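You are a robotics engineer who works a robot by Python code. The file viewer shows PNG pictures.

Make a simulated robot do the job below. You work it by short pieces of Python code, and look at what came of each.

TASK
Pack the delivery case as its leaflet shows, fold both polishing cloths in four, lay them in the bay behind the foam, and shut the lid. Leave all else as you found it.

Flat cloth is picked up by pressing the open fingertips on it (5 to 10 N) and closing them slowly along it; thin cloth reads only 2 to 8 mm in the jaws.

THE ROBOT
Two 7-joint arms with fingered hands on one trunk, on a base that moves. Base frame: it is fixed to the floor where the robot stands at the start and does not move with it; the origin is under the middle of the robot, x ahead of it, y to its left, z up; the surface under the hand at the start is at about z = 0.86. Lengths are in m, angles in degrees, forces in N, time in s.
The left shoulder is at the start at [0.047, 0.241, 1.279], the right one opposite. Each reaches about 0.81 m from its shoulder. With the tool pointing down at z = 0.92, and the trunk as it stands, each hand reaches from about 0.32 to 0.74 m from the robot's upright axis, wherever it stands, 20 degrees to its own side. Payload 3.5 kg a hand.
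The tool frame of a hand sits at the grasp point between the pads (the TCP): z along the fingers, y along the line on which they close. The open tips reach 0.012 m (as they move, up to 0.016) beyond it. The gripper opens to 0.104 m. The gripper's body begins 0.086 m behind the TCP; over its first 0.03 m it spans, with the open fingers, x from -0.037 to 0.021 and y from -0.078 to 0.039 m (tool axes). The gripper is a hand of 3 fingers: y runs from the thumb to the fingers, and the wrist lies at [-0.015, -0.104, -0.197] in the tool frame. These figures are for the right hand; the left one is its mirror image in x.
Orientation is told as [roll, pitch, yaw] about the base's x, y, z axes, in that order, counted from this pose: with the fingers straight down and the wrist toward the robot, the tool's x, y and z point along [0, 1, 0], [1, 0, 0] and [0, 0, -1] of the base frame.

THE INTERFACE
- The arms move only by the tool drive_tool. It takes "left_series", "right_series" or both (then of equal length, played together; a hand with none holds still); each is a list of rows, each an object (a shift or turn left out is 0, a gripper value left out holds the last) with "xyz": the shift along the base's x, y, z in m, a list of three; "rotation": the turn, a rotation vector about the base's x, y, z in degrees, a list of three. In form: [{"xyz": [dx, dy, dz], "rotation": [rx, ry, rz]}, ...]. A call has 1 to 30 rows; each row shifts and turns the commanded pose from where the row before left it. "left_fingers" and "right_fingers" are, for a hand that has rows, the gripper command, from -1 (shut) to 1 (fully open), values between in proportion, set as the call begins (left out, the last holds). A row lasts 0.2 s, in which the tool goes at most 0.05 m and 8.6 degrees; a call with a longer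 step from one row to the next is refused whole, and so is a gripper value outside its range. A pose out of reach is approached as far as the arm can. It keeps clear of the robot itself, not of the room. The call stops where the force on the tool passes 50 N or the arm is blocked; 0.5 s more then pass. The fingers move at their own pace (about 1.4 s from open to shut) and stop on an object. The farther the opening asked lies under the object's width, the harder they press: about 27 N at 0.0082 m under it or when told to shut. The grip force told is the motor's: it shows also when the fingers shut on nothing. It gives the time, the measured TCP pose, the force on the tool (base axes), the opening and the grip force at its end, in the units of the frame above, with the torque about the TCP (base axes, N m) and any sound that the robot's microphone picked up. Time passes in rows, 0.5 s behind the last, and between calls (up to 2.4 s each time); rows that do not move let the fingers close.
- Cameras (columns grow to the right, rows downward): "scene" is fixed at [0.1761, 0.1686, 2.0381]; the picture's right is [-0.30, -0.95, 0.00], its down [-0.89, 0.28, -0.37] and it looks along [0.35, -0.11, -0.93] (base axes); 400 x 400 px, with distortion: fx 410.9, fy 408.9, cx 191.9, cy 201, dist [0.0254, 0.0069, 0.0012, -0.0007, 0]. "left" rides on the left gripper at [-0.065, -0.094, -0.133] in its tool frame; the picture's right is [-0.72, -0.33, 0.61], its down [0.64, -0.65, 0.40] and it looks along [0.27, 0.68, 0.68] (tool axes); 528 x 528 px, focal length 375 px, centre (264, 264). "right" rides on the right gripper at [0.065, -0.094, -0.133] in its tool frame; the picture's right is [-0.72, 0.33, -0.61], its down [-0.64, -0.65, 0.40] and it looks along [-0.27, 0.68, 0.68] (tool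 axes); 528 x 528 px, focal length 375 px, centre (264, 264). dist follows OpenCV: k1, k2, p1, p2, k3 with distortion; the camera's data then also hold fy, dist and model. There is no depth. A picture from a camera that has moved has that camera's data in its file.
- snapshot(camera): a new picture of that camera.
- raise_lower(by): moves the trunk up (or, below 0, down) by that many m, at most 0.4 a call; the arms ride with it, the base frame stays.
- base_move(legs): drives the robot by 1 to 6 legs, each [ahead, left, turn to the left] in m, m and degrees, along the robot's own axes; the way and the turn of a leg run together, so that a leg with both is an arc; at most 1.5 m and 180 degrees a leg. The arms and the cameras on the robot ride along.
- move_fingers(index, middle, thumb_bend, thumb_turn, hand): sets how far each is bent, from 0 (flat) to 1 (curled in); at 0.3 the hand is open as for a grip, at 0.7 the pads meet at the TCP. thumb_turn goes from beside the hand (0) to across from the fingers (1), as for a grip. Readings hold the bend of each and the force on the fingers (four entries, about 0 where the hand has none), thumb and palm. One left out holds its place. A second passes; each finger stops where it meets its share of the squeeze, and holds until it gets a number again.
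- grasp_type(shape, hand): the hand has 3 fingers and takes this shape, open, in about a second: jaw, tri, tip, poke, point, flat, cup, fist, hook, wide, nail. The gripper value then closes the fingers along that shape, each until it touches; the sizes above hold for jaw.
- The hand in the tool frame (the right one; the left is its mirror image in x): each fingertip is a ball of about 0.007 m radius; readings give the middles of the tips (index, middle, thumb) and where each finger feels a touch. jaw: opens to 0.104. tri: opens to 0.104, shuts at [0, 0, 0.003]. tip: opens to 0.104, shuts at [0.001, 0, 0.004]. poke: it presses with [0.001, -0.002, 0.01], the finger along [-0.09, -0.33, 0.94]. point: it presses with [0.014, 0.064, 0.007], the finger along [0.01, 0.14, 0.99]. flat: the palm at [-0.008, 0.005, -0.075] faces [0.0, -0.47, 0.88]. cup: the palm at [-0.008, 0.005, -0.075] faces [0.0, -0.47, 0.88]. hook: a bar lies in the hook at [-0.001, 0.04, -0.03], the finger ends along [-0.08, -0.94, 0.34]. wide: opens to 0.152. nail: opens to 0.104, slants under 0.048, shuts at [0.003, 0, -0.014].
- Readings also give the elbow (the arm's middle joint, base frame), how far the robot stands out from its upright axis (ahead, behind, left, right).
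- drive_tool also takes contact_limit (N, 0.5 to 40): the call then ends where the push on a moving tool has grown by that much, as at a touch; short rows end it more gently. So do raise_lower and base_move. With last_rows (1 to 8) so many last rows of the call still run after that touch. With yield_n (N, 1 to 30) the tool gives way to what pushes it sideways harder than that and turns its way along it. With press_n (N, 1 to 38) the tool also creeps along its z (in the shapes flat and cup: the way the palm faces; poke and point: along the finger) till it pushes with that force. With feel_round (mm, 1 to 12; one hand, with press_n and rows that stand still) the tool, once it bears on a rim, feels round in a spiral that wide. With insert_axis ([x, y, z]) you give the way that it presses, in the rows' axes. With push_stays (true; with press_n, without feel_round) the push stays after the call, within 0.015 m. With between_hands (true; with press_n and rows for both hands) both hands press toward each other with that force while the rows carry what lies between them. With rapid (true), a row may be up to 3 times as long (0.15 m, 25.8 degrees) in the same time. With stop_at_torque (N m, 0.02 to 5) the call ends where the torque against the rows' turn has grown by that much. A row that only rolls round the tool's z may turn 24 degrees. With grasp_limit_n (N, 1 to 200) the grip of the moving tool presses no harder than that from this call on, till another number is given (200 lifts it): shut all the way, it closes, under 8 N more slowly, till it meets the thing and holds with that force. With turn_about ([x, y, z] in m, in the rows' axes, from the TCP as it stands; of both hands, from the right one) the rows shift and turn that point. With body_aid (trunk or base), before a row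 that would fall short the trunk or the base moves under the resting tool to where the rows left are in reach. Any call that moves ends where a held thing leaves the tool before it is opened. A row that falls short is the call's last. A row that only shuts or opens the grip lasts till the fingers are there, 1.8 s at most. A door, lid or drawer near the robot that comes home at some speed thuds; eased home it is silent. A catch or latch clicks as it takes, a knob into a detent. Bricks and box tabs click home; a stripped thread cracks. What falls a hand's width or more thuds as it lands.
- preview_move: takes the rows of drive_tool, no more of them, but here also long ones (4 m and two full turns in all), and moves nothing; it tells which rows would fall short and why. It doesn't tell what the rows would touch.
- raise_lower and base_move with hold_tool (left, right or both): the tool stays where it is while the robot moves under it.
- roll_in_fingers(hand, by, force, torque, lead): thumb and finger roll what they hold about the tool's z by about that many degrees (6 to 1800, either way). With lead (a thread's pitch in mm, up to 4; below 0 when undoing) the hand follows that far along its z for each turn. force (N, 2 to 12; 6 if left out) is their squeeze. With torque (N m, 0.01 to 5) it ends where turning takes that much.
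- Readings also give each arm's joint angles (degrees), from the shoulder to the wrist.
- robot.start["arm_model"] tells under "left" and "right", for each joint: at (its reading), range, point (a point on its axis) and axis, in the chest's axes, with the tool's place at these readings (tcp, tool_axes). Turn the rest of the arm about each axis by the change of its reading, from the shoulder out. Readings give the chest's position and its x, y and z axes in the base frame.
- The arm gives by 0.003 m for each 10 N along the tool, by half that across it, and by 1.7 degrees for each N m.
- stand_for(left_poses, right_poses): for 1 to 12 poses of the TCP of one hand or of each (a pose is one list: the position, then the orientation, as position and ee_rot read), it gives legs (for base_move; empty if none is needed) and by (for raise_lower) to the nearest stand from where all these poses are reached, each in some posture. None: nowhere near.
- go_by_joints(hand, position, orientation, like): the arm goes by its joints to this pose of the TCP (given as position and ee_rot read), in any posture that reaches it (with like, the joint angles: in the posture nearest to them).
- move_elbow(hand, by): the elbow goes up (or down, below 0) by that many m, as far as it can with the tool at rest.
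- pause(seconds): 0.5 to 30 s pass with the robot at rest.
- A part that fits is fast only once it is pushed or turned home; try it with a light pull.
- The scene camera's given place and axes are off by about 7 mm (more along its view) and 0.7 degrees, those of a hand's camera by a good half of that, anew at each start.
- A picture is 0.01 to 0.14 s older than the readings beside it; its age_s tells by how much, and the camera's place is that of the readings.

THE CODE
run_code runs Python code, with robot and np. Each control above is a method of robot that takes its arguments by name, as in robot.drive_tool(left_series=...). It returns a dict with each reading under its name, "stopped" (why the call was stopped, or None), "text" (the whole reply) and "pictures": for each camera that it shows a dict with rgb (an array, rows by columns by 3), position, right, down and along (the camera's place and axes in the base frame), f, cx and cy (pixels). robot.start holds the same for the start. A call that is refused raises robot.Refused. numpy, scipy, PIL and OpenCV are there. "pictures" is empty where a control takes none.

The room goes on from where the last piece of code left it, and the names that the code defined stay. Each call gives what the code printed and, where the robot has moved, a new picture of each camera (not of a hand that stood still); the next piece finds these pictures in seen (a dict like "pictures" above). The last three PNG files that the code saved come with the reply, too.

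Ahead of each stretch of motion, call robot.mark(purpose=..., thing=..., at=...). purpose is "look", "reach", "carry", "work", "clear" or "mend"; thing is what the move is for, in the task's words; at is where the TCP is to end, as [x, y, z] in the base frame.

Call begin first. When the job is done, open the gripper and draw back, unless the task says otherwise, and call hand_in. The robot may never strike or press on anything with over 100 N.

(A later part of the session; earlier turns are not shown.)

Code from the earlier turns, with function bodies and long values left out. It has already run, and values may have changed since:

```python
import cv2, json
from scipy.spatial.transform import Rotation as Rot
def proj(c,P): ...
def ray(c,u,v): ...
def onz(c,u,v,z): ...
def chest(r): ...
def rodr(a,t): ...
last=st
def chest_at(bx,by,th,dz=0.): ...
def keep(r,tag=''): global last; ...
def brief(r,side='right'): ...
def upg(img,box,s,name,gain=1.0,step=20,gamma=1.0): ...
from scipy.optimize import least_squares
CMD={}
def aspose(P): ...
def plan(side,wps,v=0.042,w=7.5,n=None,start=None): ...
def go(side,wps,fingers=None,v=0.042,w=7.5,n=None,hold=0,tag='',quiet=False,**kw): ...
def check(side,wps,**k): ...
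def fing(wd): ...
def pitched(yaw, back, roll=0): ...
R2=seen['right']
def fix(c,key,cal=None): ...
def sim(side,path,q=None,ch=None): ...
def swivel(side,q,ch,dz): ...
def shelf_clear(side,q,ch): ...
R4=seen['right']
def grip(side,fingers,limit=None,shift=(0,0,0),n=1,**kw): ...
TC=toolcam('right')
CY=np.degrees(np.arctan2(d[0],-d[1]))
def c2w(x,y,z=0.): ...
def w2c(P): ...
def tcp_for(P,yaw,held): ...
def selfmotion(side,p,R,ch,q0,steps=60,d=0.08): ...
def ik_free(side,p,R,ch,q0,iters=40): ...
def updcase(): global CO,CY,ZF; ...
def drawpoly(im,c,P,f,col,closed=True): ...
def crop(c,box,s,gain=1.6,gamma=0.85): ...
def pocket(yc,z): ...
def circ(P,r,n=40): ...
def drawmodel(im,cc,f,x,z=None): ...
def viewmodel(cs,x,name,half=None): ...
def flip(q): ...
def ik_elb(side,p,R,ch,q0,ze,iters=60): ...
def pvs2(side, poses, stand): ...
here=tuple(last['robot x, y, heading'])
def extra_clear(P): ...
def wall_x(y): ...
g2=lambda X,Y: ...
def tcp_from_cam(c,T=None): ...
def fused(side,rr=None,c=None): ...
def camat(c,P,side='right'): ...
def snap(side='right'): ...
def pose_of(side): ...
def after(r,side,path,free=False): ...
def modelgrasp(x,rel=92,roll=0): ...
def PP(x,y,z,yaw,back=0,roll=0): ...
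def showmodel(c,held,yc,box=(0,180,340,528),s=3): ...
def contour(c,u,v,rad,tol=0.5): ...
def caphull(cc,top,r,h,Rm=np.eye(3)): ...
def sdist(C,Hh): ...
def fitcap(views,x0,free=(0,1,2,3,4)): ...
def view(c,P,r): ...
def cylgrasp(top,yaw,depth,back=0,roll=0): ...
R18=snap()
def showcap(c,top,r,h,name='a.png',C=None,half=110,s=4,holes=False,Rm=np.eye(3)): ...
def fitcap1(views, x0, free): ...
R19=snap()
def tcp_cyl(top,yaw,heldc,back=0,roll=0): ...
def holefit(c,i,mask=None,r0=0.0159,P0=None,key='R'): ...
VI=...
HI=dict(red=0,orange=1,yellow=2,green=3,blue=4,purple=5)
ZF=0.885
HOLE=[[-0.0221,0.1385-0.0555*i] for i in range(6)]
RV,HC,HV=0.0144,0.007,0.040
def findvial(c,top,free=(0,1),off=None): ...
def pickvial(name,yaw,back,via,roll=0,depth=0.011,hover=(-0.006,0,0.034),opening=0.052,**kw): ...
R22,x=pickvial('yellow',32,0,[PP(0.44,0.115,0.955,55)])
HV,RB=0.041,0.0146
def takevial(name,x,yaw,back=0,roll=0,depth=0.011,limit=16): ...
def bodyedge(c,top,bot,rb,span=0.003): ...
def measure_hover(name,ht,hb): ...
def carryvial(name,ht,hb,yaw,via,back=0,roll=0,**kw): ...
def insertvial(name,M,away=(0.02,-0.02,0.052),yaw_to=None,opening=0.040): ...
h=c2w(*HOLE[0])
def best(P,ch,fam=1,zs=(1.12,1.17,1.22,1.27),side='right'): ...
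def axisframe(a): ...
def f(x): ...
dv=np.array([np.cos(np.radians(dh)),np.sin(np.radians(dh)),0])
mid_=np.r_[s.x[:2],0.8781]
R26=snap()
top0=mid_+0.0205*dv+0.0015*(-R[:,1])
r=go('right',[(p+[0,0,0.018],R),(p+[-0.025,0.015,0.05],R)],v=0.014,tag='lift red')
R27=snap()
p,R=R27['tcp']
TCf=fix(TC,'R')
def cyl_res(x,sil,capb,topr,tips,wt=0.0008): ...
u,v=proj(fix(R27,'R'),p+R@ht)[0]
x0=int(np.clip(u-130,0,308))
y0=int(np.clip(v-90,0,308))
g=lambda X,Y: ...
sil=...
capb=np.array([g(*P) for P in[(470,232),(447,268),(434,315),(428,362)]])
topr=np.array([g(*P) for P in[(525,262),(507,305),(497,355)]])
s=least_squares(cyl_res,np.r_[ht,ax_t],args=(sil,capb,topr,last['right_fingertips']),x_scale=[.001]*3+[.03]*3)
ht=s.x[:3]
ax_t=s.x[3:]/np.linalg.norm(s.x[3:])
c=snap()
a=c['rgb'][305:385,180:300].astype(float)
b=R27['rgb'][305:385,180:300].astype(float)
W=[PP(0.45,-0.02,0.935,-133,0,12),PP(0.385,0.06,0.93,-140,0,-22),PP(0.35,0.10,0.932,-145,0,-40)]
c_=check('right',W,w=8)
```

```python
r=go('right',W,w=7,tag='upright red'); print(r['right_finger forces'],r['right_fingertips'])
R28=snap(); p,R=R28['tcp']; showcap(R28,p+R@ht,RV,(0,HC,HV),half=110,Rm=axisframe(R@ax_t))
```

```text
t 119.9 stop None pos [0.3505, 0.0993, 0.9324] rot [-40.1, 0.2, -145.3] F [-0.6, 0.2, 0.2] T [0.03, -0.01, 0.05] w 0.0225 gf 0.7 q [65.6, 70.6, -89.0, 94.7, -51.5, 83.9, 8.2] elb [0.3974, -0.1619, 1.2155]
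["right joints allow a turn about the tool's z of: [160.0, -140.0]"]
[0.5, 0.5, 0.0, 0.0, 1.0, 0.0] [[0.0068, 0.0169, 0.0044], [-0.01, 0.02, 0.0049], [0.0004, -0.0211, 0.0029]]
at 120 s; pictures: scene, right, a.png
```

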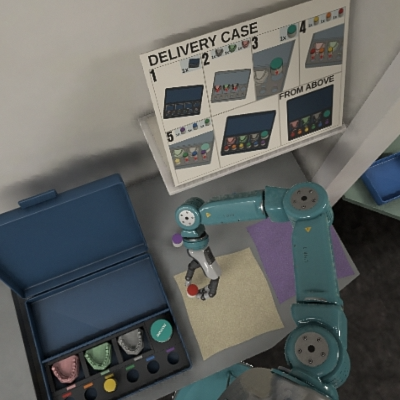

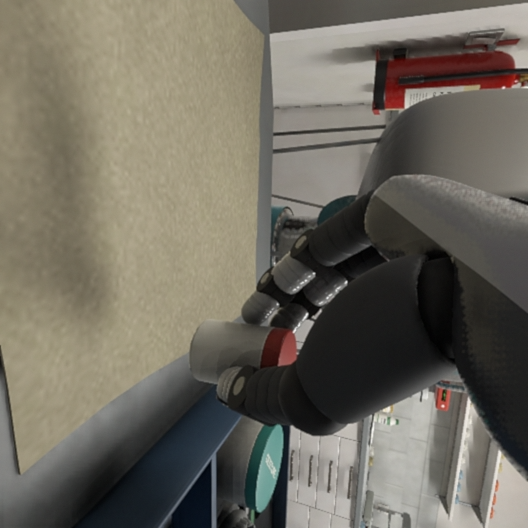

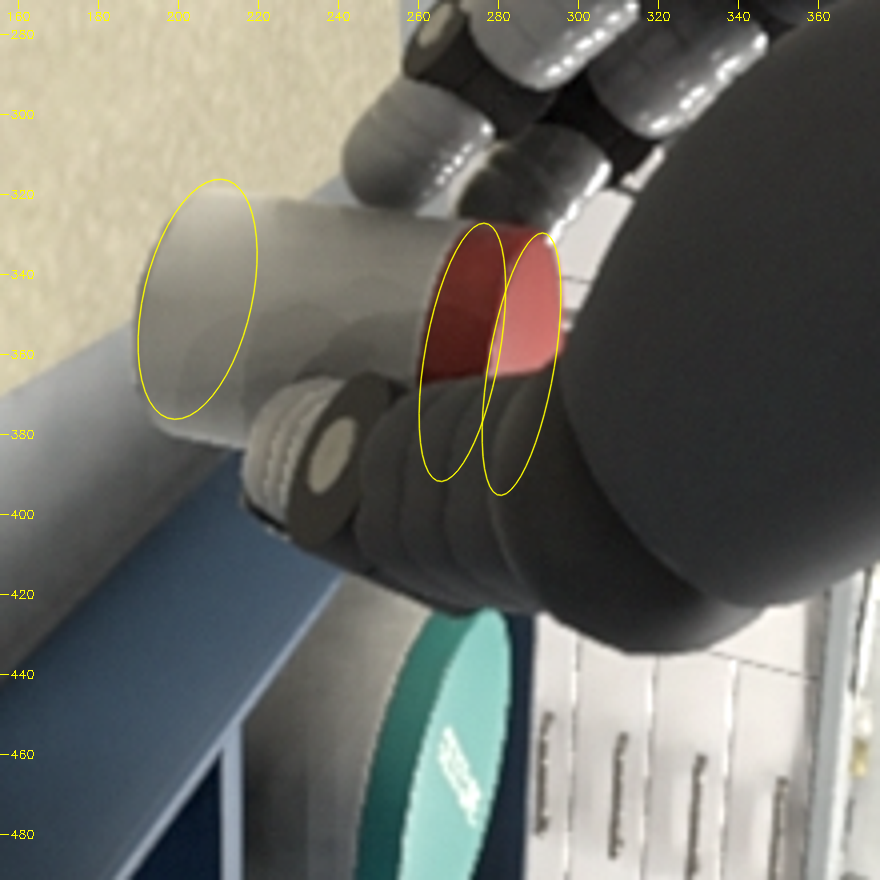

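```python
a36=np.array([-np.sin(np.radians(37)),0,-np.cos(np.radians(37))])
bot=p+R@(ht-HV*a36); print(bot)
robot.mark(purpose='mend',thing='red vial',at=(p+[0,0,0.8648-bot[2]]).tolist())
R2_=pitched(-145.3,0,-38); off=R.T@(bot-p); tgt=np.array([bot[0],bot[1],0.8648])
r=go('right',[(tgt-R2_@off,R2_)],v=0.016,tag='stand red'); print(r['right_finger forces'],r['right_fingertips'])
R29=snap(); p,R=R29['tcp']; showcap(R29,tgt+[0,0,HV],RV,(0,HC,HV),half=110)
```

```text
[0.34572678 0.10861264 0.9046504 ]
t 121.1 stop None pos [0.3493, 0.1007, 0.8919] rot [-38.2, 0.2, -145.3] F [0.1, 0.5, 0.0] T [0.02, -0.01, 0.03] w 0.0225 gf 0.5 q [62.3, 66.7, -90.3, 90.3, -54.1, 81.0, 6.6] elb [0.4004, -0.1498, 1.1985]
["right joints allow a turn about the tool's z of: [160.0, -140.0]"]
[0.4, 0.6, 0.0, 0.0, 1.0, 0.0] [[0.0068, 0.0169, 0.0044], [-0.01, 0.02, 0.0049], [0.0004, -0.0211, 0.0029]]
at 121 s; pictures: scene, right, a.png
```

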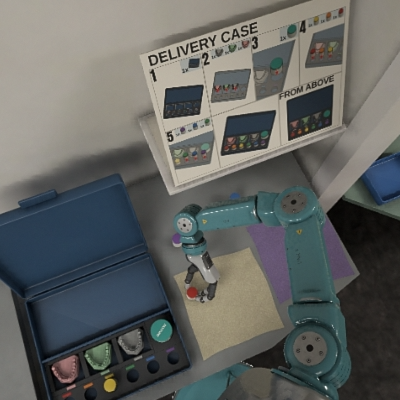

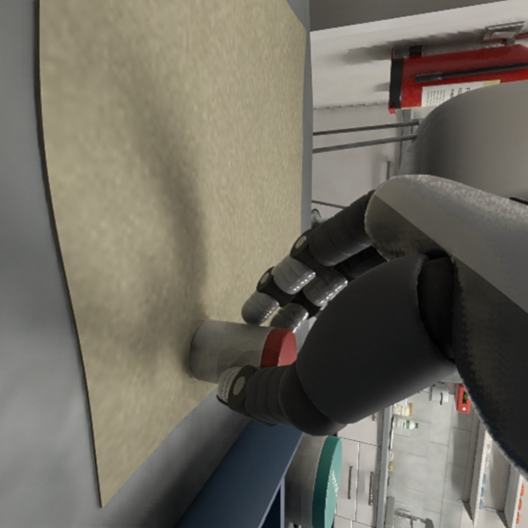

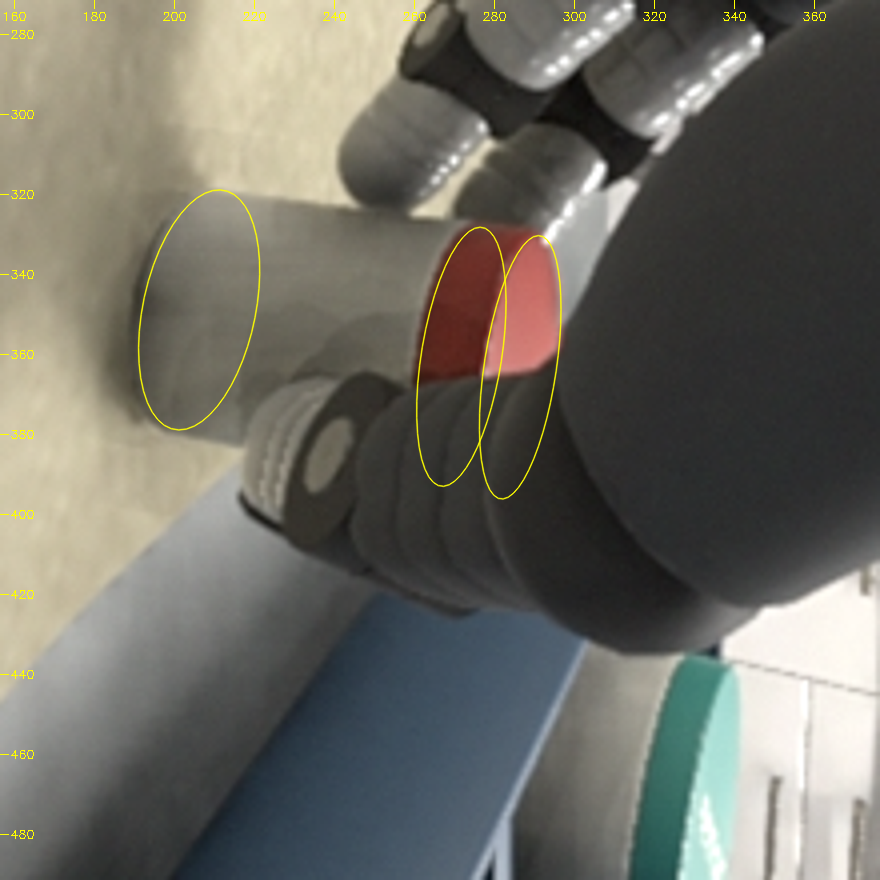

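```python
VI['red']=[tgt[0]-0.0005,tgt[1]+0.0005,tgt[2]+HV-0.0008]
def cylgrasp(top,yaw,depth,back=0,roll=0):
    R=pitched(yaw,back,roll); return (np.array(top)-[0,0,depth]-R@np.array([-0.0012,0,0.0038]),R)
G=cylgrasp(VI['red'],-160,0.014)
o=VI['orange']; ho=c2w(*HOLE[1])
for Y in(150,135):
    s=[(G[0]+[0,0,0.004],pitched(-152,0,-18)),G,(G[0]+[0,0,0.06],G[1]),PP(0.26,0.3,0.965,175),PP(h[0],h[1],0.95,Y),PP(h[0],h[1],0.9,Y)]
    print(Y,pvs2('right',s,here))
    s2=s+[PP(h[0],h[1],0.96,Y),PP(0.38,0.2,0.96,120),PP(0.52,0.11,0.945,95,10),PP(0.59,0.16,0.93,90,10),PP(o[0],o[1],0.895,90,5),PP(0.59,0.16,0.93,90,10),PP(0.5,0.11,0.96,95,10),PP(0.35,0.25,0.96,130,5),PP(ho[0],ho[1],0.95,Y,5),PP(ho[0],ho[1],0.9,Y,5)]
    print(Y,pvs2('right',s2,here))
```

```text
150 every row is in reach
150 every row is in reach
135 every row is in reach
135 every row is in reach
at 121 s; pictures: scene
```

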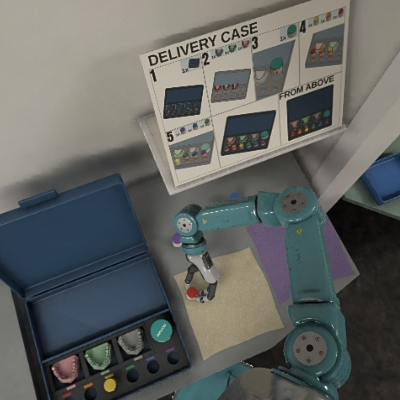

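```python
robot.mark(purpose='mend',thing='red vial',at=G[0].tolist())
r=grip('right',fing(0.052),n=2)
r=go('right',[(G[0]+[0,0,0.004],pitched(-152,0,-18)),(G[0]+[0,0,0.003],G[1])],w=7,tag='straighten')
c=snap(); x,m,C=findvial(c,VI['red']); print(x.round(4),(x-VI['red']).round(4),m,len(C)); showcap(c,x,RV,(0,HC,HV),half=100,C=C)
```

```text
t 122.6 stop None pos [0.3494, 0.1007, 0.8919] rot [-38.2, 0.2, -145.3] F [-0.4, 0.3, -0.6] T [-0.02, 0.03, 0.02] w 0.0512 gf 0.1 q [62.3, 66.7, -90.3, 90.3, -54.1, 81.0, 6.5] elb [0.4004, -0.1498, 1.1985]
  tips [[0.0059, 0.0327, 0.005], [-0.0111, 0.033, 0.0039], [0.0, -0.0338, 0.0035]] ff [0.1, 0.0, 0.0, 0.0, 0.1, 0.1] ["right joints allow a turn about the tool's z of: [160.0, -140.0]"] {}
t 124.6 stop None pos [0.3447, 0.108, 0.8988] rot [0.2, 0.0, -160.0] F [-0.4, -1.2, -0.5] T [-0.01, 0.0, -0.02] w 0.0512 gf 0.1 q [72.4, 57.7, -95.8, 99.7, -71.9, 83.9, 62.0] elb [0.4141, -0.0964, 1.2036]
["right joints allow a turn about the tool's z of: [90.0, -170.0]"]
[0.3444 0.1088 0.905 ] [-0.0009 -0.0003  0.    ] 0.31 114
at 125 s; pictures: scene, right, a.png
```

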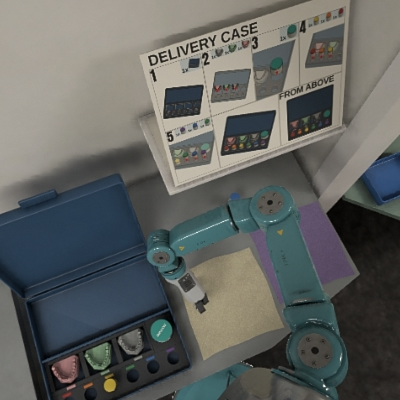

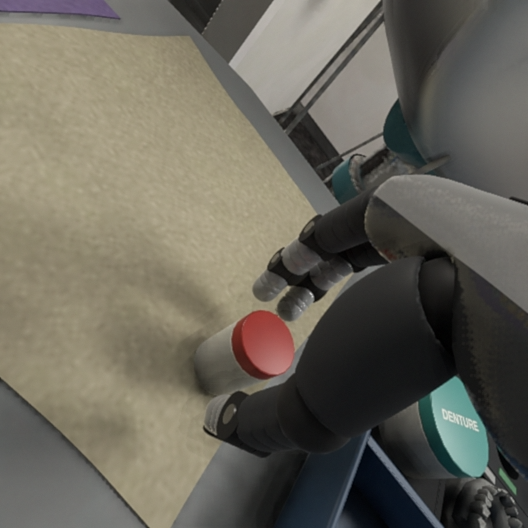

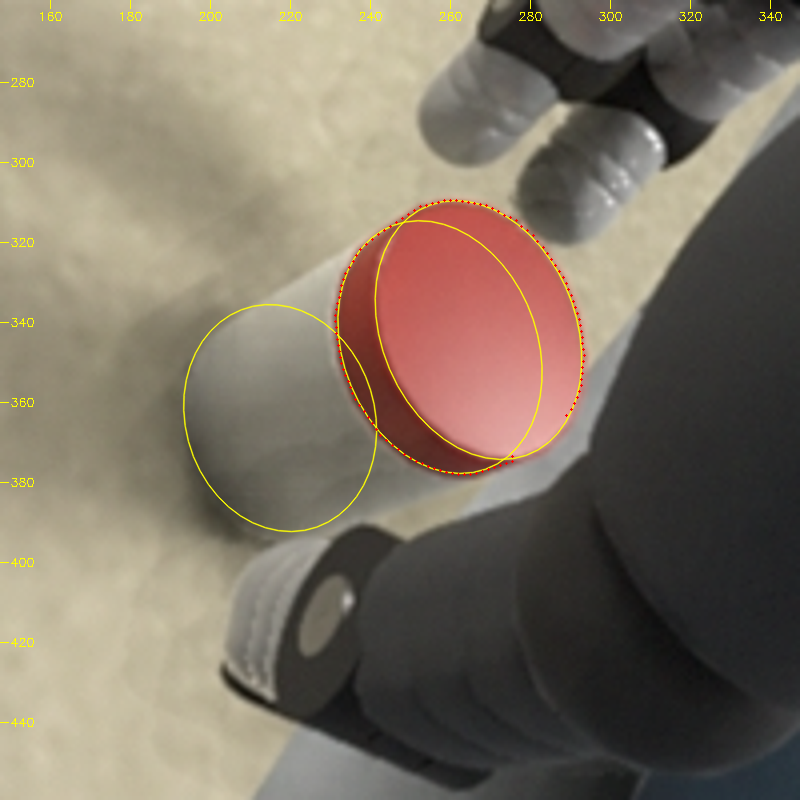

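```python
def cylgrasp(top,yaw,depth,back=0,roll=0):
    R=pitched(yaw,back,roll); return (np.array(top)-[0,0,depth]-R@np.array([-0.002,0,0.0038]),R)
def closevial(name,x,width=0.0205,limit=14):
    r=grip('right',fing(width),limit,n=4)
    c=snap(); t,m,C=findvial(c,x); b,n,E=bodyedge(c,t,t-[0,0,HV],RB)
    p,R=c['tcp']; print('in hand',(R.T@(t-p)).round(4),m,len(C),'lean mm',((b-t)[:2]*1000).round(1),n)
    if n<12 or np.linalg.norm((b-t)[:2])>0.004: b=t-[0,0,HV]
    showcap(c,t,RV,(0,HC,HV),half=100,C=np.vstack([C,E])); return R.T@(t-p),R.T@(b-p)
G=cylgrasp(x,-160,0.013)
r=go('right',[G],v=0.01,tag='at red2')
ht,hb=closevial('red',x)
```

```text
t 125.0 stop None pos [0.344, 0.1058, 0.8947] rot [0.2, 0.0, -160.0] F [0.1, -0.2, 0.0] T [0.01, -0.03, 0.0] w 0.0512 gf 0.1 q [72.0, 57.8, -95.9, 99.7, -72.2, 83.5, 61.7] elb [0.4153, -0.0993, 1.2064]
["right joints allow a turn about the tool's z of: [90.0, -170.0]"]
t 126.9 stop None pos [0.344, 0.106, 0.8947] rot [0.1, 0.0, -160.0] F [-0.6, -0.8, 0.0] T [0.02, 0.0, 0.0] w 0.0212 gf 5.9 q [72.0, 57.9, -95.9, 99.7, -72.2, 83.5, 61.7] elb [0.4153, -0.0993, 1.2064]
  tips [[0.0071, 0.0169, 0.0049], [-0.0109, 0.0192, 0.0037], [0.0003, -0.0192, 0.0029]] ff [4.6, 2.6, 0.0, 0.0, 7.2, 0.0] ["right joints allow a turn about the tool's z of: [90.0, -170.0]"] {'right_touch': [[0.004, 0.0136, 0.0037], [-0.0094, 0.0143, 0.0048], [-0.0014, -0.0151, 0.0022]]}
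in hand [-0.0025  0.0014 -0.0099] 0.33 96 lean mm [1.2 1.8] 14
at 127 s; pictures: scene, right, a.png
```

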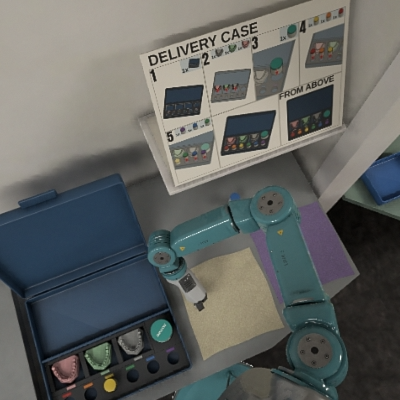

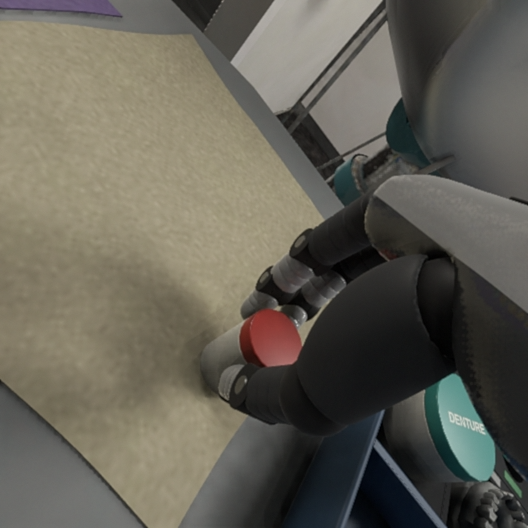

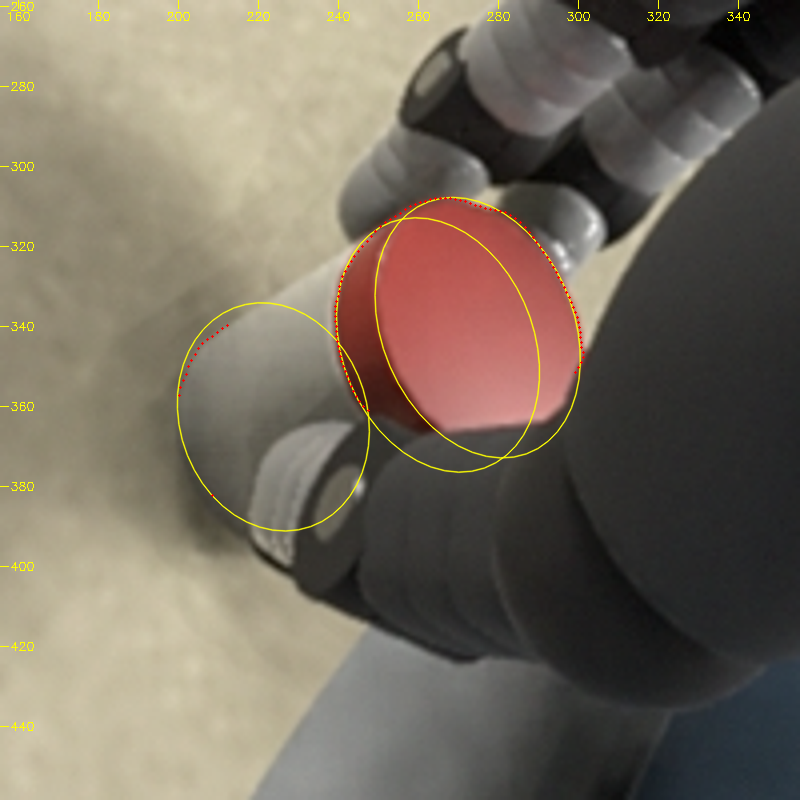

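```python
def carryvial(name,ht,hb,yaw,via,back=0,roll=0,v=0.034,**kw):
    R=pitched(yaw,back,roll); h=c2w(*HOLE[HI[name]],ZF)
    Q=(h+[0,0,0.007]-R@hb,R)
    W=via+[(Q[0]+np.array([0.008,-0.006,0.03]),R),Q]
    c_=check('right',W+[(Q[0]-[0,0,0.021],R)],v=v,w=8); s_=sim('right',plan('right',W)); print(c_,s_)
    assert 'every' in c_[1] and min(s_[0].values())>0.008
    robot.mark(purpose='carry',thing=name+' vial',at=(Q[0]-[0,0,0.02]).tolist())
    r=go('right',W,v=v,w=8,tag='hover hole '+name,**kw); print(r['right_finger forces'],r['right_fingertips'])
    if r['stopped']: return None
    return measure_hover(name,ht,hb)
p,R=pose_of('right')
M=carryvial('red',ht,hb,145,[(p+[0,0,0.03],R),PP(0.32,0.17,0.965,-170),PP(0.23,0.38,0.968,160)])
```

```text
(16, 'every row is in reach') ({'wrist': 0.068, 'fore': 0.046, 'elbow': 0.041, 'hand': 0.073}, np.float64(0.0), array([ 77.,   3., -94.,  63., -75.,  51., 129.]))
t 130.6 stop None pos [0.1707, 0.479, 0.9228] rot [0.2, -0.1, 144.9] F [0.0, -0.5, 0.0] T [0.0, -0.02, 0.02] w 0.023 gf 7.4 q [77.6, 3.0, -95.0, 63.2, -73.8, 50.4, 129.0] elb [0.3225, 0.1669, 1.1865]
["right joints allow a turn about the tool's z of: [20.0, -30.0]"]
[2.6, 1.8, 0.0, 0.0, 4.1, 0.1] [[0.0069, 0.0164, 0.0034], [-0.0109, 0.0192, 0.0037], [-0.0003, -0.0208, 0.0028]]
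  hole 1 [-1.2  1.9] 15.9 45
bottom-hole mm [ 1.3 -1.5  6.9] 13 top-hole [-0.3 -1. ] 0.4
at 131 s; pictures: scene, right, a.png
```

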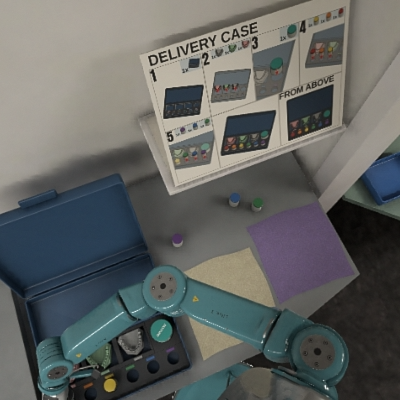

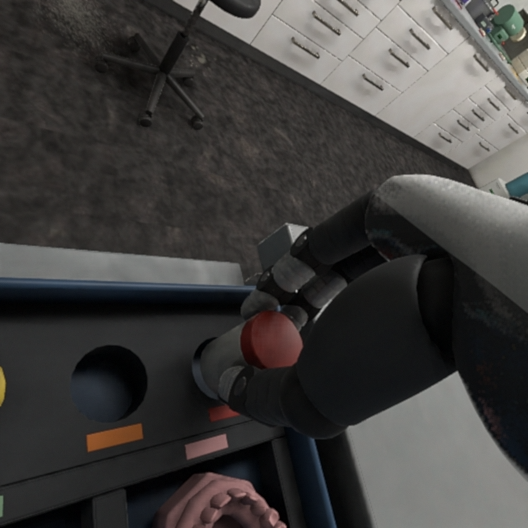

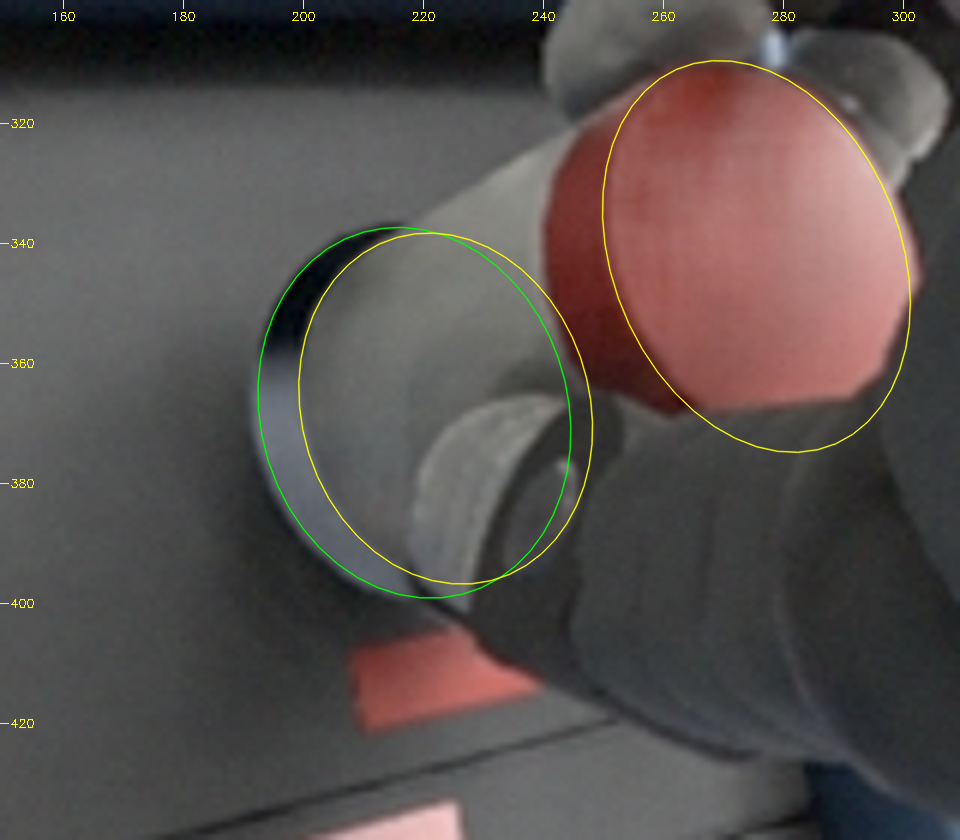

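```python
c,t,b,H=M
print(insertvial('red',(c,t,b+[0,0.001,0],H+[-0.0002,-0.0006,0]),away=(0.02,-0.035,0.055),yaw_to=-6,opening=0.038))
```

```text
t 132.3 stop None pos [0.1696, 0.4793, 0.9022] rot [0.2, -0.1, 144.9] F [0.3, 0.1, 0.3] T [0.0, -0.01, 0.02] w 0.0227 gf 4.9 q [75.2, 1.9, -95.4, 60.4, -74.0, 49.3, 126.5] elb [0.3122, 0.1653, 1.1744]
bottom 0.8708 [2.4, 2.0, 0.0, 0.1, 3.8, 0.1]
t 133.2 stop None pos [0.1695, 0.4791, 0.9023] rot [0.2, -0.1, 144.9] F [0.6, 0.9, -0.1] T [0.01, 0.05, 0.03] w 0.0299 gf 0.0 q [75.2, 1.9, -95.4, 60.4, -74.0, 49.3, 126.6] elb [0.3122, 0.1653, 1.1744]
  tips [[0.0067, 0.0215, 0.0041], [-0.0109, 0.0232, 0.0054], [-0.0011, -0.0248, 0.0029]] ff [0.1, 0.0, 0.0, 0.0, 0.0, 0.1] ["right joints allow a turn about the tool's z of: [20.0, -30.0]"] {}
t 134.5 stop None pos [0.1914, 0.4444, 0.9572] rot [-0.1, -0.5, 139.0] F [0.7, 0.2, -0.2] T [-0.01, 0.0, -0.01] w 0.0364 gf 0.1 q [82.9, 14.4, -97.4, 81.6, -78.5, 45.6, 144.3] elb [0.365, 0.1239, 1.2153]
["right joints allow a turn about the tool's z of: [10.0, -60.0]"]
True
at 135 s; pictures: scene, right
```

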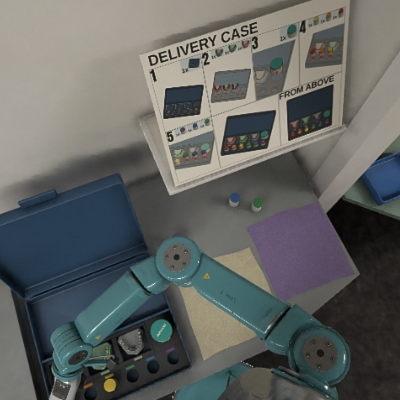

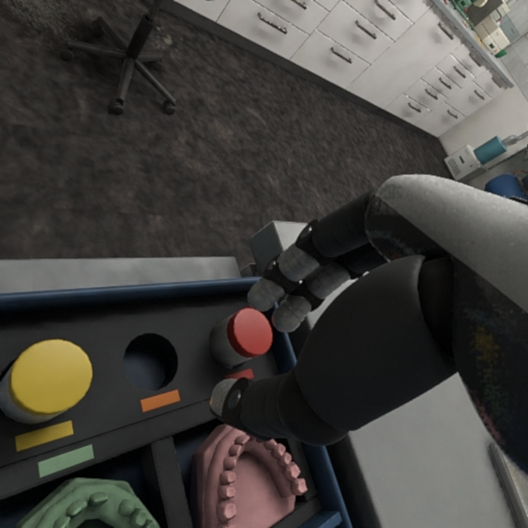

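```python
def onyc(c,u,v,yc):
    r_=rodr([0,0,1],np.radians(-CY))@ray(c,u,v); o=w2c(c['position']); return o+r_*(yc-o[1])/r_[1]
upg(R19['rgb'],(150,0,400,130),4,'a.png',2.0); upg(R2['rgb'],(40,0,400,260),3,'b.png',1.8)
cc=fix(R2,'R'); print('case outer corner on table',w2c(onz(cc,52,250,0.8635)).round(4)); cc=fix(R19,'R'); print(w2c(onz(cc,180,109,0.8635)).round(4),w2c(onz(cc,10,52,0.8635)).round(4))
for c,pts in((R2,[(82,210),(200,108),(322,0),(127,217),(250,113),(385,0)]),(R19,[(219,70),(272,0),(248,94),(310,47),(371,0)]),(R4,[(0,300),(160,145),(323,0)])):
    print([onyc(fix(c,'R'),u,v,-0.177)[[0,2]].round(3) for u,v in pts])
print('orange',w2c(VI['orange']).round(4))
for c in(R22,R19,R18): print(findvial(c,VI['orange'],off=np.array([0,-0.004,0]))[:2])
```

```text
case outer corner on table [ 0.2642 -0.1777  0.8635]
[ 0.2626 -0.174   0.8635] [ 0.1605 -0.1794  0.8635]
[array([0.267, 0.908]), array([0.294, 0.999]), array([0.313, 1.071]), array([0.3  , 0.901]), array([0.326, 1.006]), array([0.348, 1.089])]
[array([0.268, 0.906]), array([0.27 , 0.959]), array([0.297, 0.899]), array([0.312, 0.949]), array([0.323, 0.99 ])]
[array([0.301, 0.9  ]), array([0.319, 0.977]), array([0.33 , 1.014])]
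orange [ 0.3724 -0.1233  0.9045]
(array([0.59143353, 0.25705975, 0.9045    ]), np.float64(0.15))
(array([0.59010499, 0.2552793 , 0.9045    ]), np.float64(0.19))
(array([0.59091298, 0.25715304, 0.9045    ]), np.float64(0.15))
at 135 s; pictures: a.png, b.png
```

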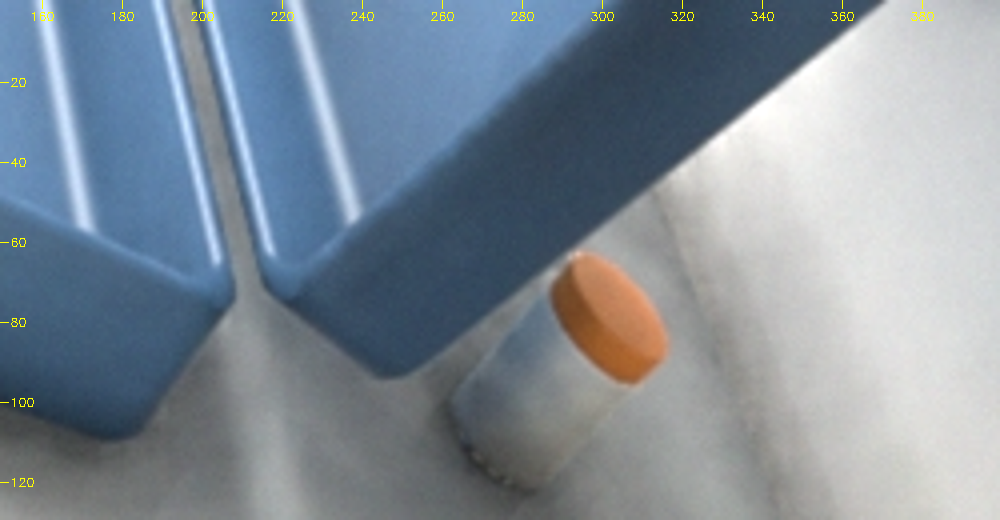

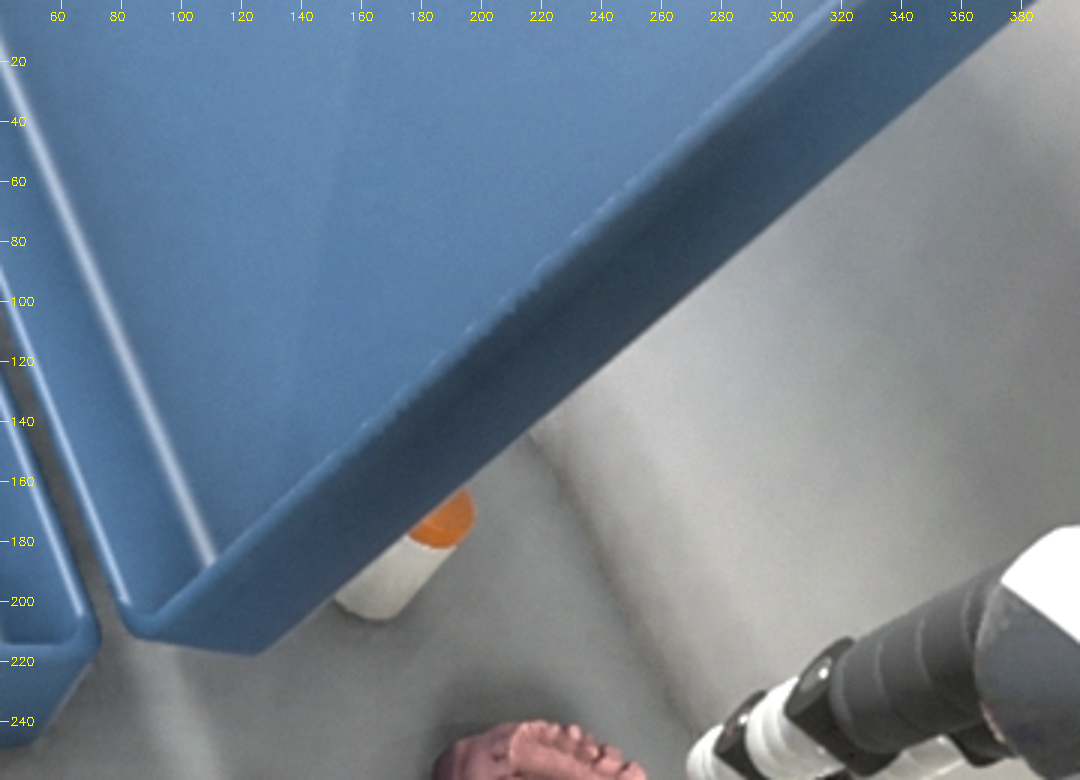

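```python
VI['orange']=[0.591,0.2568,0.9045]
def handballs(op=0.05):
    t=op/2+0.007; k=0.043+0.31*op
    B=[(0.006,t,0.004,0.008),(-0.011,t,0.004,0.008),(0,-t,0.003,0.009),(0.011,(t+k)/2-0.004,-0.025,0.011),(-0.016,(t+k)/2-0.004,-0.025,0.011),(0.013,k-0.011,-0.05,0.012),(-0.017,k-0.011,-0.05,0.012),
       (0.003,0.022,-0.09,0.02),(-0.017,0.022,-0.09,0.02),(0,-t-0.004,-0.03,0.012),(0,-0.04,-0.07,0.02),(-0.008,0.0,-0.11,0.03),(-0.008,-0.045,-0.11,0.032),(-0.012,-0.035,-0.14,0.032),(-0.015,-0.065,-0.148,0.038),(-0.015,-0.104,-0.197,0.048),(0.072,-0.1,-0.14,0.022),(0.035,-0.085,-0.15,0.014)]
    return np.array(B)
def lid_clear(P,op=0.05,side='right'):
    p,R=aspose(P); B=handballs(op).copy()
    if side=='left': B[:,0]*=-1
    Q=np.array([w2c(p+R@b[:3]) for b in B]); a=np.radians(14.8)
    s=(Q[:,0]-0.267)*np.sin(a)+(Q[:,2]-0.908)*np.cos(a); n=(Q[:,0]-0.267)*np.cos(a)-(Q[:,2]-0.908)*np.sin(a)
    d=np.linalg.norm(np.stack([np.maximum(0,np.maximum(-s,s-0.33)),np.maximum(0,np.maximum(-n,n-0.035)),np.maximum(0,np.abs(Q[:,1])-0.179)],1),axis=1)-B[:,3]
    return round(d.min(),4),int(d.argmin())
for yaw in(90,97,104):
    G=cylgrasp(VI['orange'],yaw,0.013); print(yaw,lid_clear(G),lid_clear((G[0]+[0.006,-0.004,0.029],G[1])))
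G=cylgrasp(VI['orange'],98,0.013)
Wo=[PP(0.34,0.25,0.965,122,2),PP(0.46,0.10,0.955,102,10),PP(0.55,0.10,0.94,96,12),PP(0.598,0.165,0.928,97,6),(G[0]+[0.008,-0.012,0.029],pitched(98,2))]
path=plan('right',Wo+[G],v=0.015,w=4)
print(sorted((lid_clear(P)[0],lid_clear(P)[1],P[0].round(3).tolist()) for P in path)[:3])
print(check('right',Wo+[G],w=8),sim('right',plan('right',Wo+[G])))
```

```text
90 (np.float64(0.0024), 14) (np.float64(0.002), 14)
97 (np.float64(0.0097), 14) (np.float64(0.0088), 14)
104 (np.float64(0.0167), 14) (np.float64(0.015), 13)
[(np.float64(0.0107), 14, [0.589, 0.257, 0.895]), (np.float64(0.0113), 14, [0.591, 0.255, 0.902]), (np.float64(0.0132), 13, [0.597, 0.241, 0.925])]
(19, 'every row is in reach') ({'wrist': 0.011, 'fore': -0.024, 'elbow': 0.039, 'hand': 0.022}, np.float64(0.0), array([  78.,   40., -102.,   40.,  -41.,   50.,  104.]))
at 135 s; pictures: scene
```

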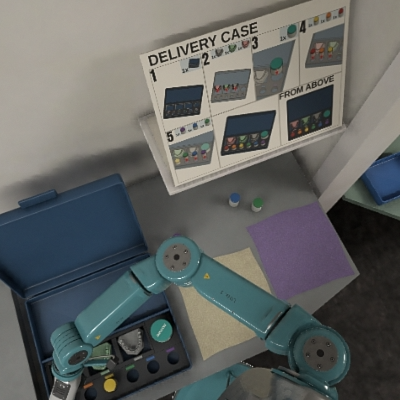

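```python
G=cylgrasp(VI['orange'],103,0.013)
Wo=[PP(0.34,0.25,0.965,125,2),PP(0.46,0.11,0.95,106,8),PP(0.55,0.11,0.932,101,10),PP(0.598,0.17,0.925,102,5),(G[0]+[0.008,-0.012,0.028],pitched(103,2))]
path=plan('right',Wo+[G],w=8); x0,y0,t0=last['robot x, y, heading']
print(sorted((lid_clear(P)[0],lid_clear(P)[1],P[0].round(3).tolist()) for P in plan('right',Wo+[G],v=0.015,w=4))[:2])
for dz,ze in((0,1.15),(-0.06,1.14),(-0.09,1.13)):
    c_=chest_at(x0,y0,t0,dz); q=np.array(last['right_joint angles']); print(dz,ze)
    for P in path[3::2]+[path[-1]]:
        q,err,mg,pts=ik_elb('right',P[0],P[1],c_,q,ze); print('  ',P[0].round(3),q.round(0),round(err,4),pts[3].round(2),shelf_clear('right',q,c_))
```

```text
[(np.float64(0.0141), 5, [0.593, 0.151, 0.926]), (np.float64(0.0152), 7, [0.598, 0.181, 0.925])]
0 1.15
   [0.275 0.331 0.964] [ 61.  40. -69. 104. -95.  62. 147.] 0.0 [ 0.4  -0.02  1.15] {'wrist': 0.178, 'fore': 0.079, 'elbow': 0.066, 'hand': 0.183}
   [0.325 0.269 0.965] [ 51.  52. -58. 110. -92.  62. 142.] 0.0 [ 0.4  -0.09  1.15] {'wrist': 0.096, 'fore': 0.079, 'elbow': 0.074, 'hand': 0.104}
   [0.371 0.204 0.963] [ 33.  62. -38. 112. -88.  63. 136.] 0.0 [ 0.38 -0.16  1.15] {'wrist': 0.036, 'fore': 0.048, 'elbow': 0.1, 'hand': 0.045}
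   [0.414 0.137 0.957] [  5.  65.  -9. 110. -83.  62. 126.] 0.0 [ 0.34 -0.22  1.15] {'wrist': 0.029, 'fore': 0.031, 'elbow': 0.139, 'hand': 0.028}
   [0.483 0.11  0.946] [  4.  65.  -5.  95. -75.  62. 117.] 0.0 [ 0.34 -0.22  1.15] {'wrist': 0.013, 'fore': 0.025, 'elbow': 0.139, 'hand': 0.022}
   [0.561 0.113 0.93 ] [ 28.  62. -24.  71. -70.  66. 105.] 0.0 [ 0.37 -0.17  1.15] {'wrist': 0.029, 'fore': 0.033, 'elbow': 0.105, 'hand': 0.04}
   [0.598 0.179 0.925] [ 51.  48. -38.  51. -82.  71. 105.] 0.0 [ 0.4  -0.08  1.15] {'wrist': 0.024, 'fore': 0.026, 'elbow': 0.07, 'hand': 0.034}
   [0.594 0.252 0.912] [ 60.  33. -33.  36. -98.  73. 105.] 0.0 [0.39 0.01 1.15] {'wrist': 0.045, 'fore': 0.032, 'elbow': 0.068, 'hand': 0.046}
   [0.589 0.256 0.895] [ 60.  32. -39.  34. -94.  70. 104.] 0.0 [0.39 0.01 1.15] {'wrist': 0.062, 'fore': 0.038, 'elbow': 0.068, 'hand': 0.062}
-0.06 1.14
   [0.275 0.331 0.964] [ 74.  42. -75. 108. -87.  61. 152.] 0.0 [ 0.42 -0.01  1.14] {'wrist': 0.179, 'fore': 0.064, 'elbow': 0.052, 'hand': 0.183}
   [0.325 0.269 0.965] [ 67.  56. -67. 113. -84.  62. 147.] 0.0 [ 0.42 -0.09  1.14] {'wrist': 0.096, 'fore': 0.07, 'elbow': 0.059, 'hand': 0.104}
   [0.371 0.204 0.963] [ 50.  69. -49. 116. -80.  62. 140.] 0.0 [ 0.39 -0.16  1.14] {'wrist': 0.036, 'fore': 0.048, 'elbow': 0.085, 'hand': 0.045}
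   [0.414 0.137 0.957] [ 10.  75. -10. 114. -74.  61. 131.] 0.0 [ 0.36 -0.23  1.14] {'wrist': 0.028, 'fore': 0.031, 'elbow': 0.125, 'hand': 0.028}
   [0.483 0.11  0.946] [  5.  75.  -5. 100. -67.  60. 121.] 0.0 [ 0.35 -0.23  1.14] {'wrist': 0.014, 'fore': 0.025, 'elbow': 0.129, 'hand': 0.022}
   [0.561 0.113 0.93 ] [ 38.  72. -38.  77. -61.  63. 110.] 0.0 [ 0.38 -0.19  1.14] {'wrist': 0.029, 'fore': 0.034, 'elbow': 0.098, 'hand': 0.04}
   [0.598 0.179 0.925] [ 64.  58. -59.  59. -67.  68. 111.] 0.0 [ 0.41 -0.1   1.14] {'wrist': 0.025, 'fore': 0.027, 'elbow': 0.061, 'hand': 0.034}
   [0.594 0.252 0.912] [ 72.  44. -66.  47. -73.  67. 113.] 0.0 [ 0.42 -0.03  1.14] {'wrist': 0.045, 'fore': 0.029, 'elbow': 0.052, 'hand': 0.046}
   [0.589 0.256 0.895] [ 73.  44. -72.  47. -69.  64. 113.] 0.0 [ 0.42 -0.02  1.14] {'wrist': 0.062, 'fore': 0.034, 'elbow': 0.052, 'hand': 0.062}
-0.09 1.13
   [0.275 0.331 0.964] [ 79.  42. -75. 108. -84.  63. 154.] 0.0 [ 0.42 -0.01  1.13] {'wrist': 0.179, 'fore': 0.064, 'elbow': 0.052, 'hand': 0.183}
   [0.325 0.269 0.965] [ 73.  57. -69. 114. -81.  63. 149.] 0.0 [ 0.42 -0.09  1.13] {'wrist': 0.097, 'fore': 0.07, 'elbow': 0.058, 'hand': 0.104}
   [0.371 0.204 0.963] [ 58.  70. -54. 117. -76.  63. 142.] 0.0 [ 0.4  -0.16  1.13] {'wrist': 0.035, 'fore': 0.048, 'elbow': 0.083, 'hand': 0.045}
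   [0.414 0.137 0.957] [ 13.  79. -10. 115. -71.  62. 133.] 0.0 [ 0.36 -0.23  1.13] {'wrist': 0.028, 'fore': 0.031, 'elbow': 0.124, 'hand': 0.028}
   [0.483 0.11  0.946] [  5.  79.  -3. 102. -64.  61. 123.] 0.0 [ 0.36 -0.23  1.13] {'wrist': 0.015, 'fore': 0.025, 'elbow': 0.129, 'hand': 0.022}
   [0.561 0.113 0.93 ] [ 46.  75. -44.  79. -58.  64. 112.] 0.0 [ 0.38 -0.19  1.13] {'wrist': 0.029, 'fore': 0.037, 'elbow': 0.099, 'hand': 0.04}
   [0.598 0.179 0.925] [ 71.  60. -65.  61. -64.  68. 113.] 0.0 [ 0.42 -0.11  1.13] {'wrist': 0.025, 'fore': 0.031, 'elbow': 0.062, 'hand': 0.034}
   [0.594 0.252 0.912] [ 77.  47. -72.  51. -69.  67. 116.] 0.0 [ 0.42 -0.03  1.13] {'wrist': 0.045, 'fore': 0.033, 'elbow': 0.052, 'hand': 0.046}
   [0.589 0.256 0.895] [ 78.  46. -78.  51. -66.  64. 116.] 0.0 [ 0.42 -0.03  1.13] {'wrist': 0.062, 'fore': 0.038, 'elbow': 0.052, 'hand': 0.062}
at 135 s; pictures: none, as the robot has not moved
```

```python
robot.mark(purpose='reach',thing='orange vial',at=G[0].tolist())
r=keep(robot.raise_lower(by=-0.08,hold_tool='right'),'trunk'); brief(r); print(r['chest position'],r['chest axes'],r['stands out'],r['left_position']); CMD.pop('right',None)
W1=[PP(0.33,0.26,0.962,125,2),PP(0.425,0.135,0.953,108,9)]
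print(check('right',W1+Wo[2:]+[G],w=8),sim('right',plan('right',W1)),sim('right',plan('right',W1+Wo[2:]+[G])))
```

```text
t 136.3 stop None pos [0.191, 0.4447, 0.9575] rot [-0.1, -0.5, 139.1] F [-0.3, -0.6, -0.3] T [0.01, 0.0, -0.02] w 0.0364 gf 0.0 q [94.7, 17.4, -94.1, 91.8, -77.7, 50.2, 154.2] elb [0.3908, 0.1296, 1.1756]
[-0.0459, 0.1233, 1.1992] [[0.7029, 0.6988, -0.1329], [-0.7051, 0.7092, 0.0], [0.0942, 0.0937, 0.9911]] [0.512, 0.24, 0.594, 0.363] [-0.1404, 0.6153, 1.1984]
(18, 'every row is in reach') ({'wrist': 0.036, 'fore': 0.025, 'elbow': 0.02, 'hand': 0.033}, np.float64(0.0), array([ 89.,  92., -95., 117., -58.,  45., 124.])) ({'wrist': 0.018, 'fore': -0.002, 'elbow': 0.02, 'hand': 0.025}, np.float64(0.0), array([ 90.,  50., -99.,  58., -51.,  55., 114.]))
at 136 s; pictures: scene, left
```

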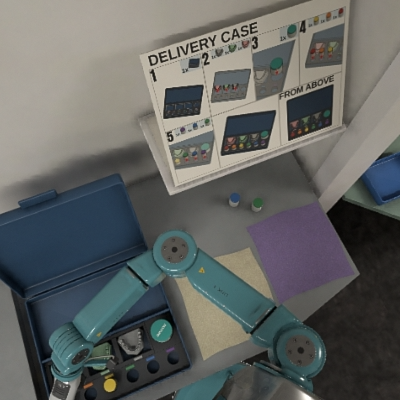

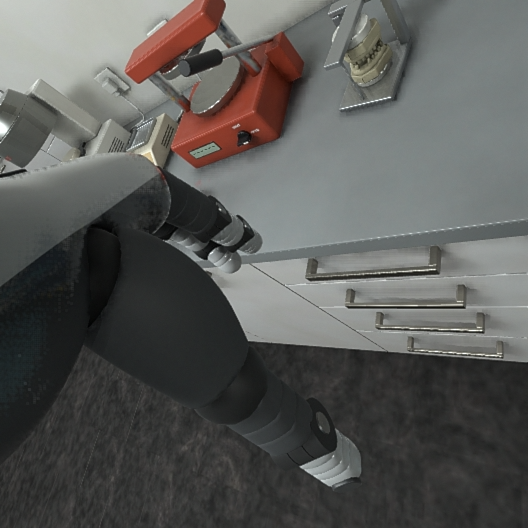

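```python
q=swivel('right',last['right_joint angles'],chest(last),-0.06); print(q.round(0),sim('right',plan('right',W1+Wo[2:]+[G]),q))
r=keep(robot.move_elbow(hand='right',by=-0.06)); brief(r); CMD.pop('right',None)
c_=check('right',W1+Wo[2:]+[G],w=8); s_=sim('right',plan('right',W1)); print(c_,s_)
if 'every' in c_[1] and min(s_[0].values())>0.012:
    r=go('right',W1,fingers=fing(0.05),w=8,tag='pre orange')
    print(shelf_clear('right',r['right_joint angles'],chest(r)),sim('right',plan('right',Wo[2:]+[G],v=0.02)))
```

```text
[ 81.  16. -77.  92. -91.  64. 156.] ({'wrist': 0.018, 'fore': 0.021, 'elbow': 0.043, 'hand': 0.025}, np.float64(0.0), array([ 76.,  50., -71.,  58., -71.,  63., 119.]))
t 137.3 stop None pos [0.1916, 0.4448, 0.9569] rot [0.0, -0.5, 139.0] F [-0.8, -0.2, 0.0] T [0.01, 0.07, 0.03] w 0.0364 gf 0.1 q [80.9, 16.4, -76.3, 91.7, -91.2, 64.2, 155.6] elb [0.3793, 0.1281, 1.1192]
(18, 'every row is in reach') ({'wrist': 0.035, 'fore': 0.036, 'elbow': 0.047, 'hand': 0.033}, np.float64(0.0), array([ 60.,  92., -67., 117., -57.,  44., 123.]))
t 139.9 stop None pos [0.4239, 0.1332, 0.9522] rot [0.1, -8.8, 108.0] F [0.6, 0.1, 0.1] T [-0.03, -0.01, 0.0] w 0.0475 gf 0.1 q [58.2, 92.1, -64.8, 117.2, -57.1, 44.3, 122.9] elb [0.3594, -0.2328, 1.1975]
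["right joints allow a turn about the tool's z of: [20.0, -250.0]"]
{'wrist': 0.037, 'fore': 0.037, 'elbow': 0.113, 'hand': 0.034} ({'wrist': 0.019, 'fore': 0.021, 'elbow': 0.043, 'hand': 0.026}, np.float64(0.0), array([ 75.,  50., -70.,  58., -72.,  64., 119.]))
at 140 s; pictures: scene, right
```

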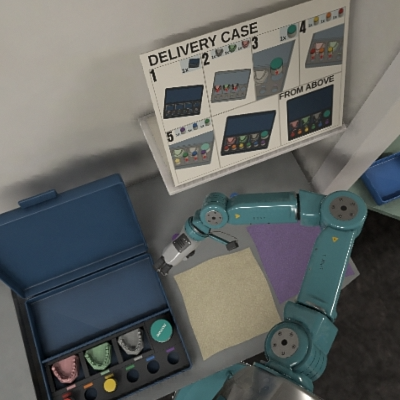

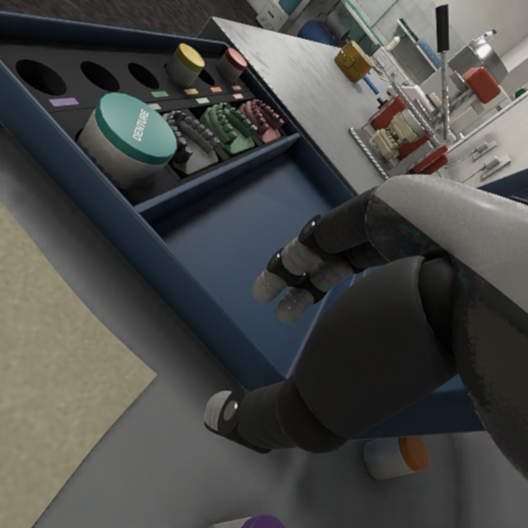

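```python
W2=[PP(0.50,0.108,0.941,103,11),PP(0.562,0.112,0.932,101,10),PP(0.600,0.17,0.925,102,5),(G[0]+[0.008,-0.012,0.028],pitched(103,2))]
path=plan('right',W2+[G],v=0.012,w=4); print(sorted((lid_clear(P)[0],lid_clear(P)[1],P[0].round(3).tolist()) for P in path)[:2],sim('right',path))
r=go('right',W2,v=0.028,tag='hover orange'); print(shelf_clear('right',r['right_joint angles'],chest(r)),lid_clear(pose_of('right')))
c=snap(); x,m,C=findvial(c,VI['orange']); print(x.round(4),(x-VI['orange']).round(4),m,len(C)); showcap(c,x,RV,(0,HC,HV),half=100,C=C)
```

```text
[(np.float64(0.0157), 14, [0.589, 0.256, 0.895]), (np.float64(0.0161), 14, [0.59, 0.255, 0.9])] ({'wrist': 0.019, 'fore': 0.021, 'elbow': 0.042, 'hand': 0.028}, np.float64(0.0), array([ 76.,  50., -71.,  58., -71.,  64., 119.]))
t 142.3 stop stopped in row 11 (right hand): the arm was blocked; the commanded pose is now the measured one pos [0.5981, 0.1746, 0.9226] rot [0.2, -4.1, 102.0] F [-0.3, 0.8, -0.8] T [0.03, -0.03, 0.03] w 0.0475 gf 0.0 q [72.6, 63.7, -67.9, 65.6, -62.1, 65.3, 113.0] elb [0.4249, -0.1136, 1.1421]
["right joints allow a turn about the tool's z of: [30.0, -40.0]", 'the right wrist leant on something, up to 16 N', 'stops so far: 1', 'stopped in row 11 (right hand): the arm was blocked; the commanded pose is now the measured one']
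{'wrist': 0.026, 'fore': 0.025, 'elbow': 0.052, 'hand': 0.036} (np.float64(0.0183), 7)
[ 0.0545 -0.1001  0.9045] [-0.5365 -0.3569  0.    ] 0.0 126
at 142 s; pictures: scene, right, a.png
```

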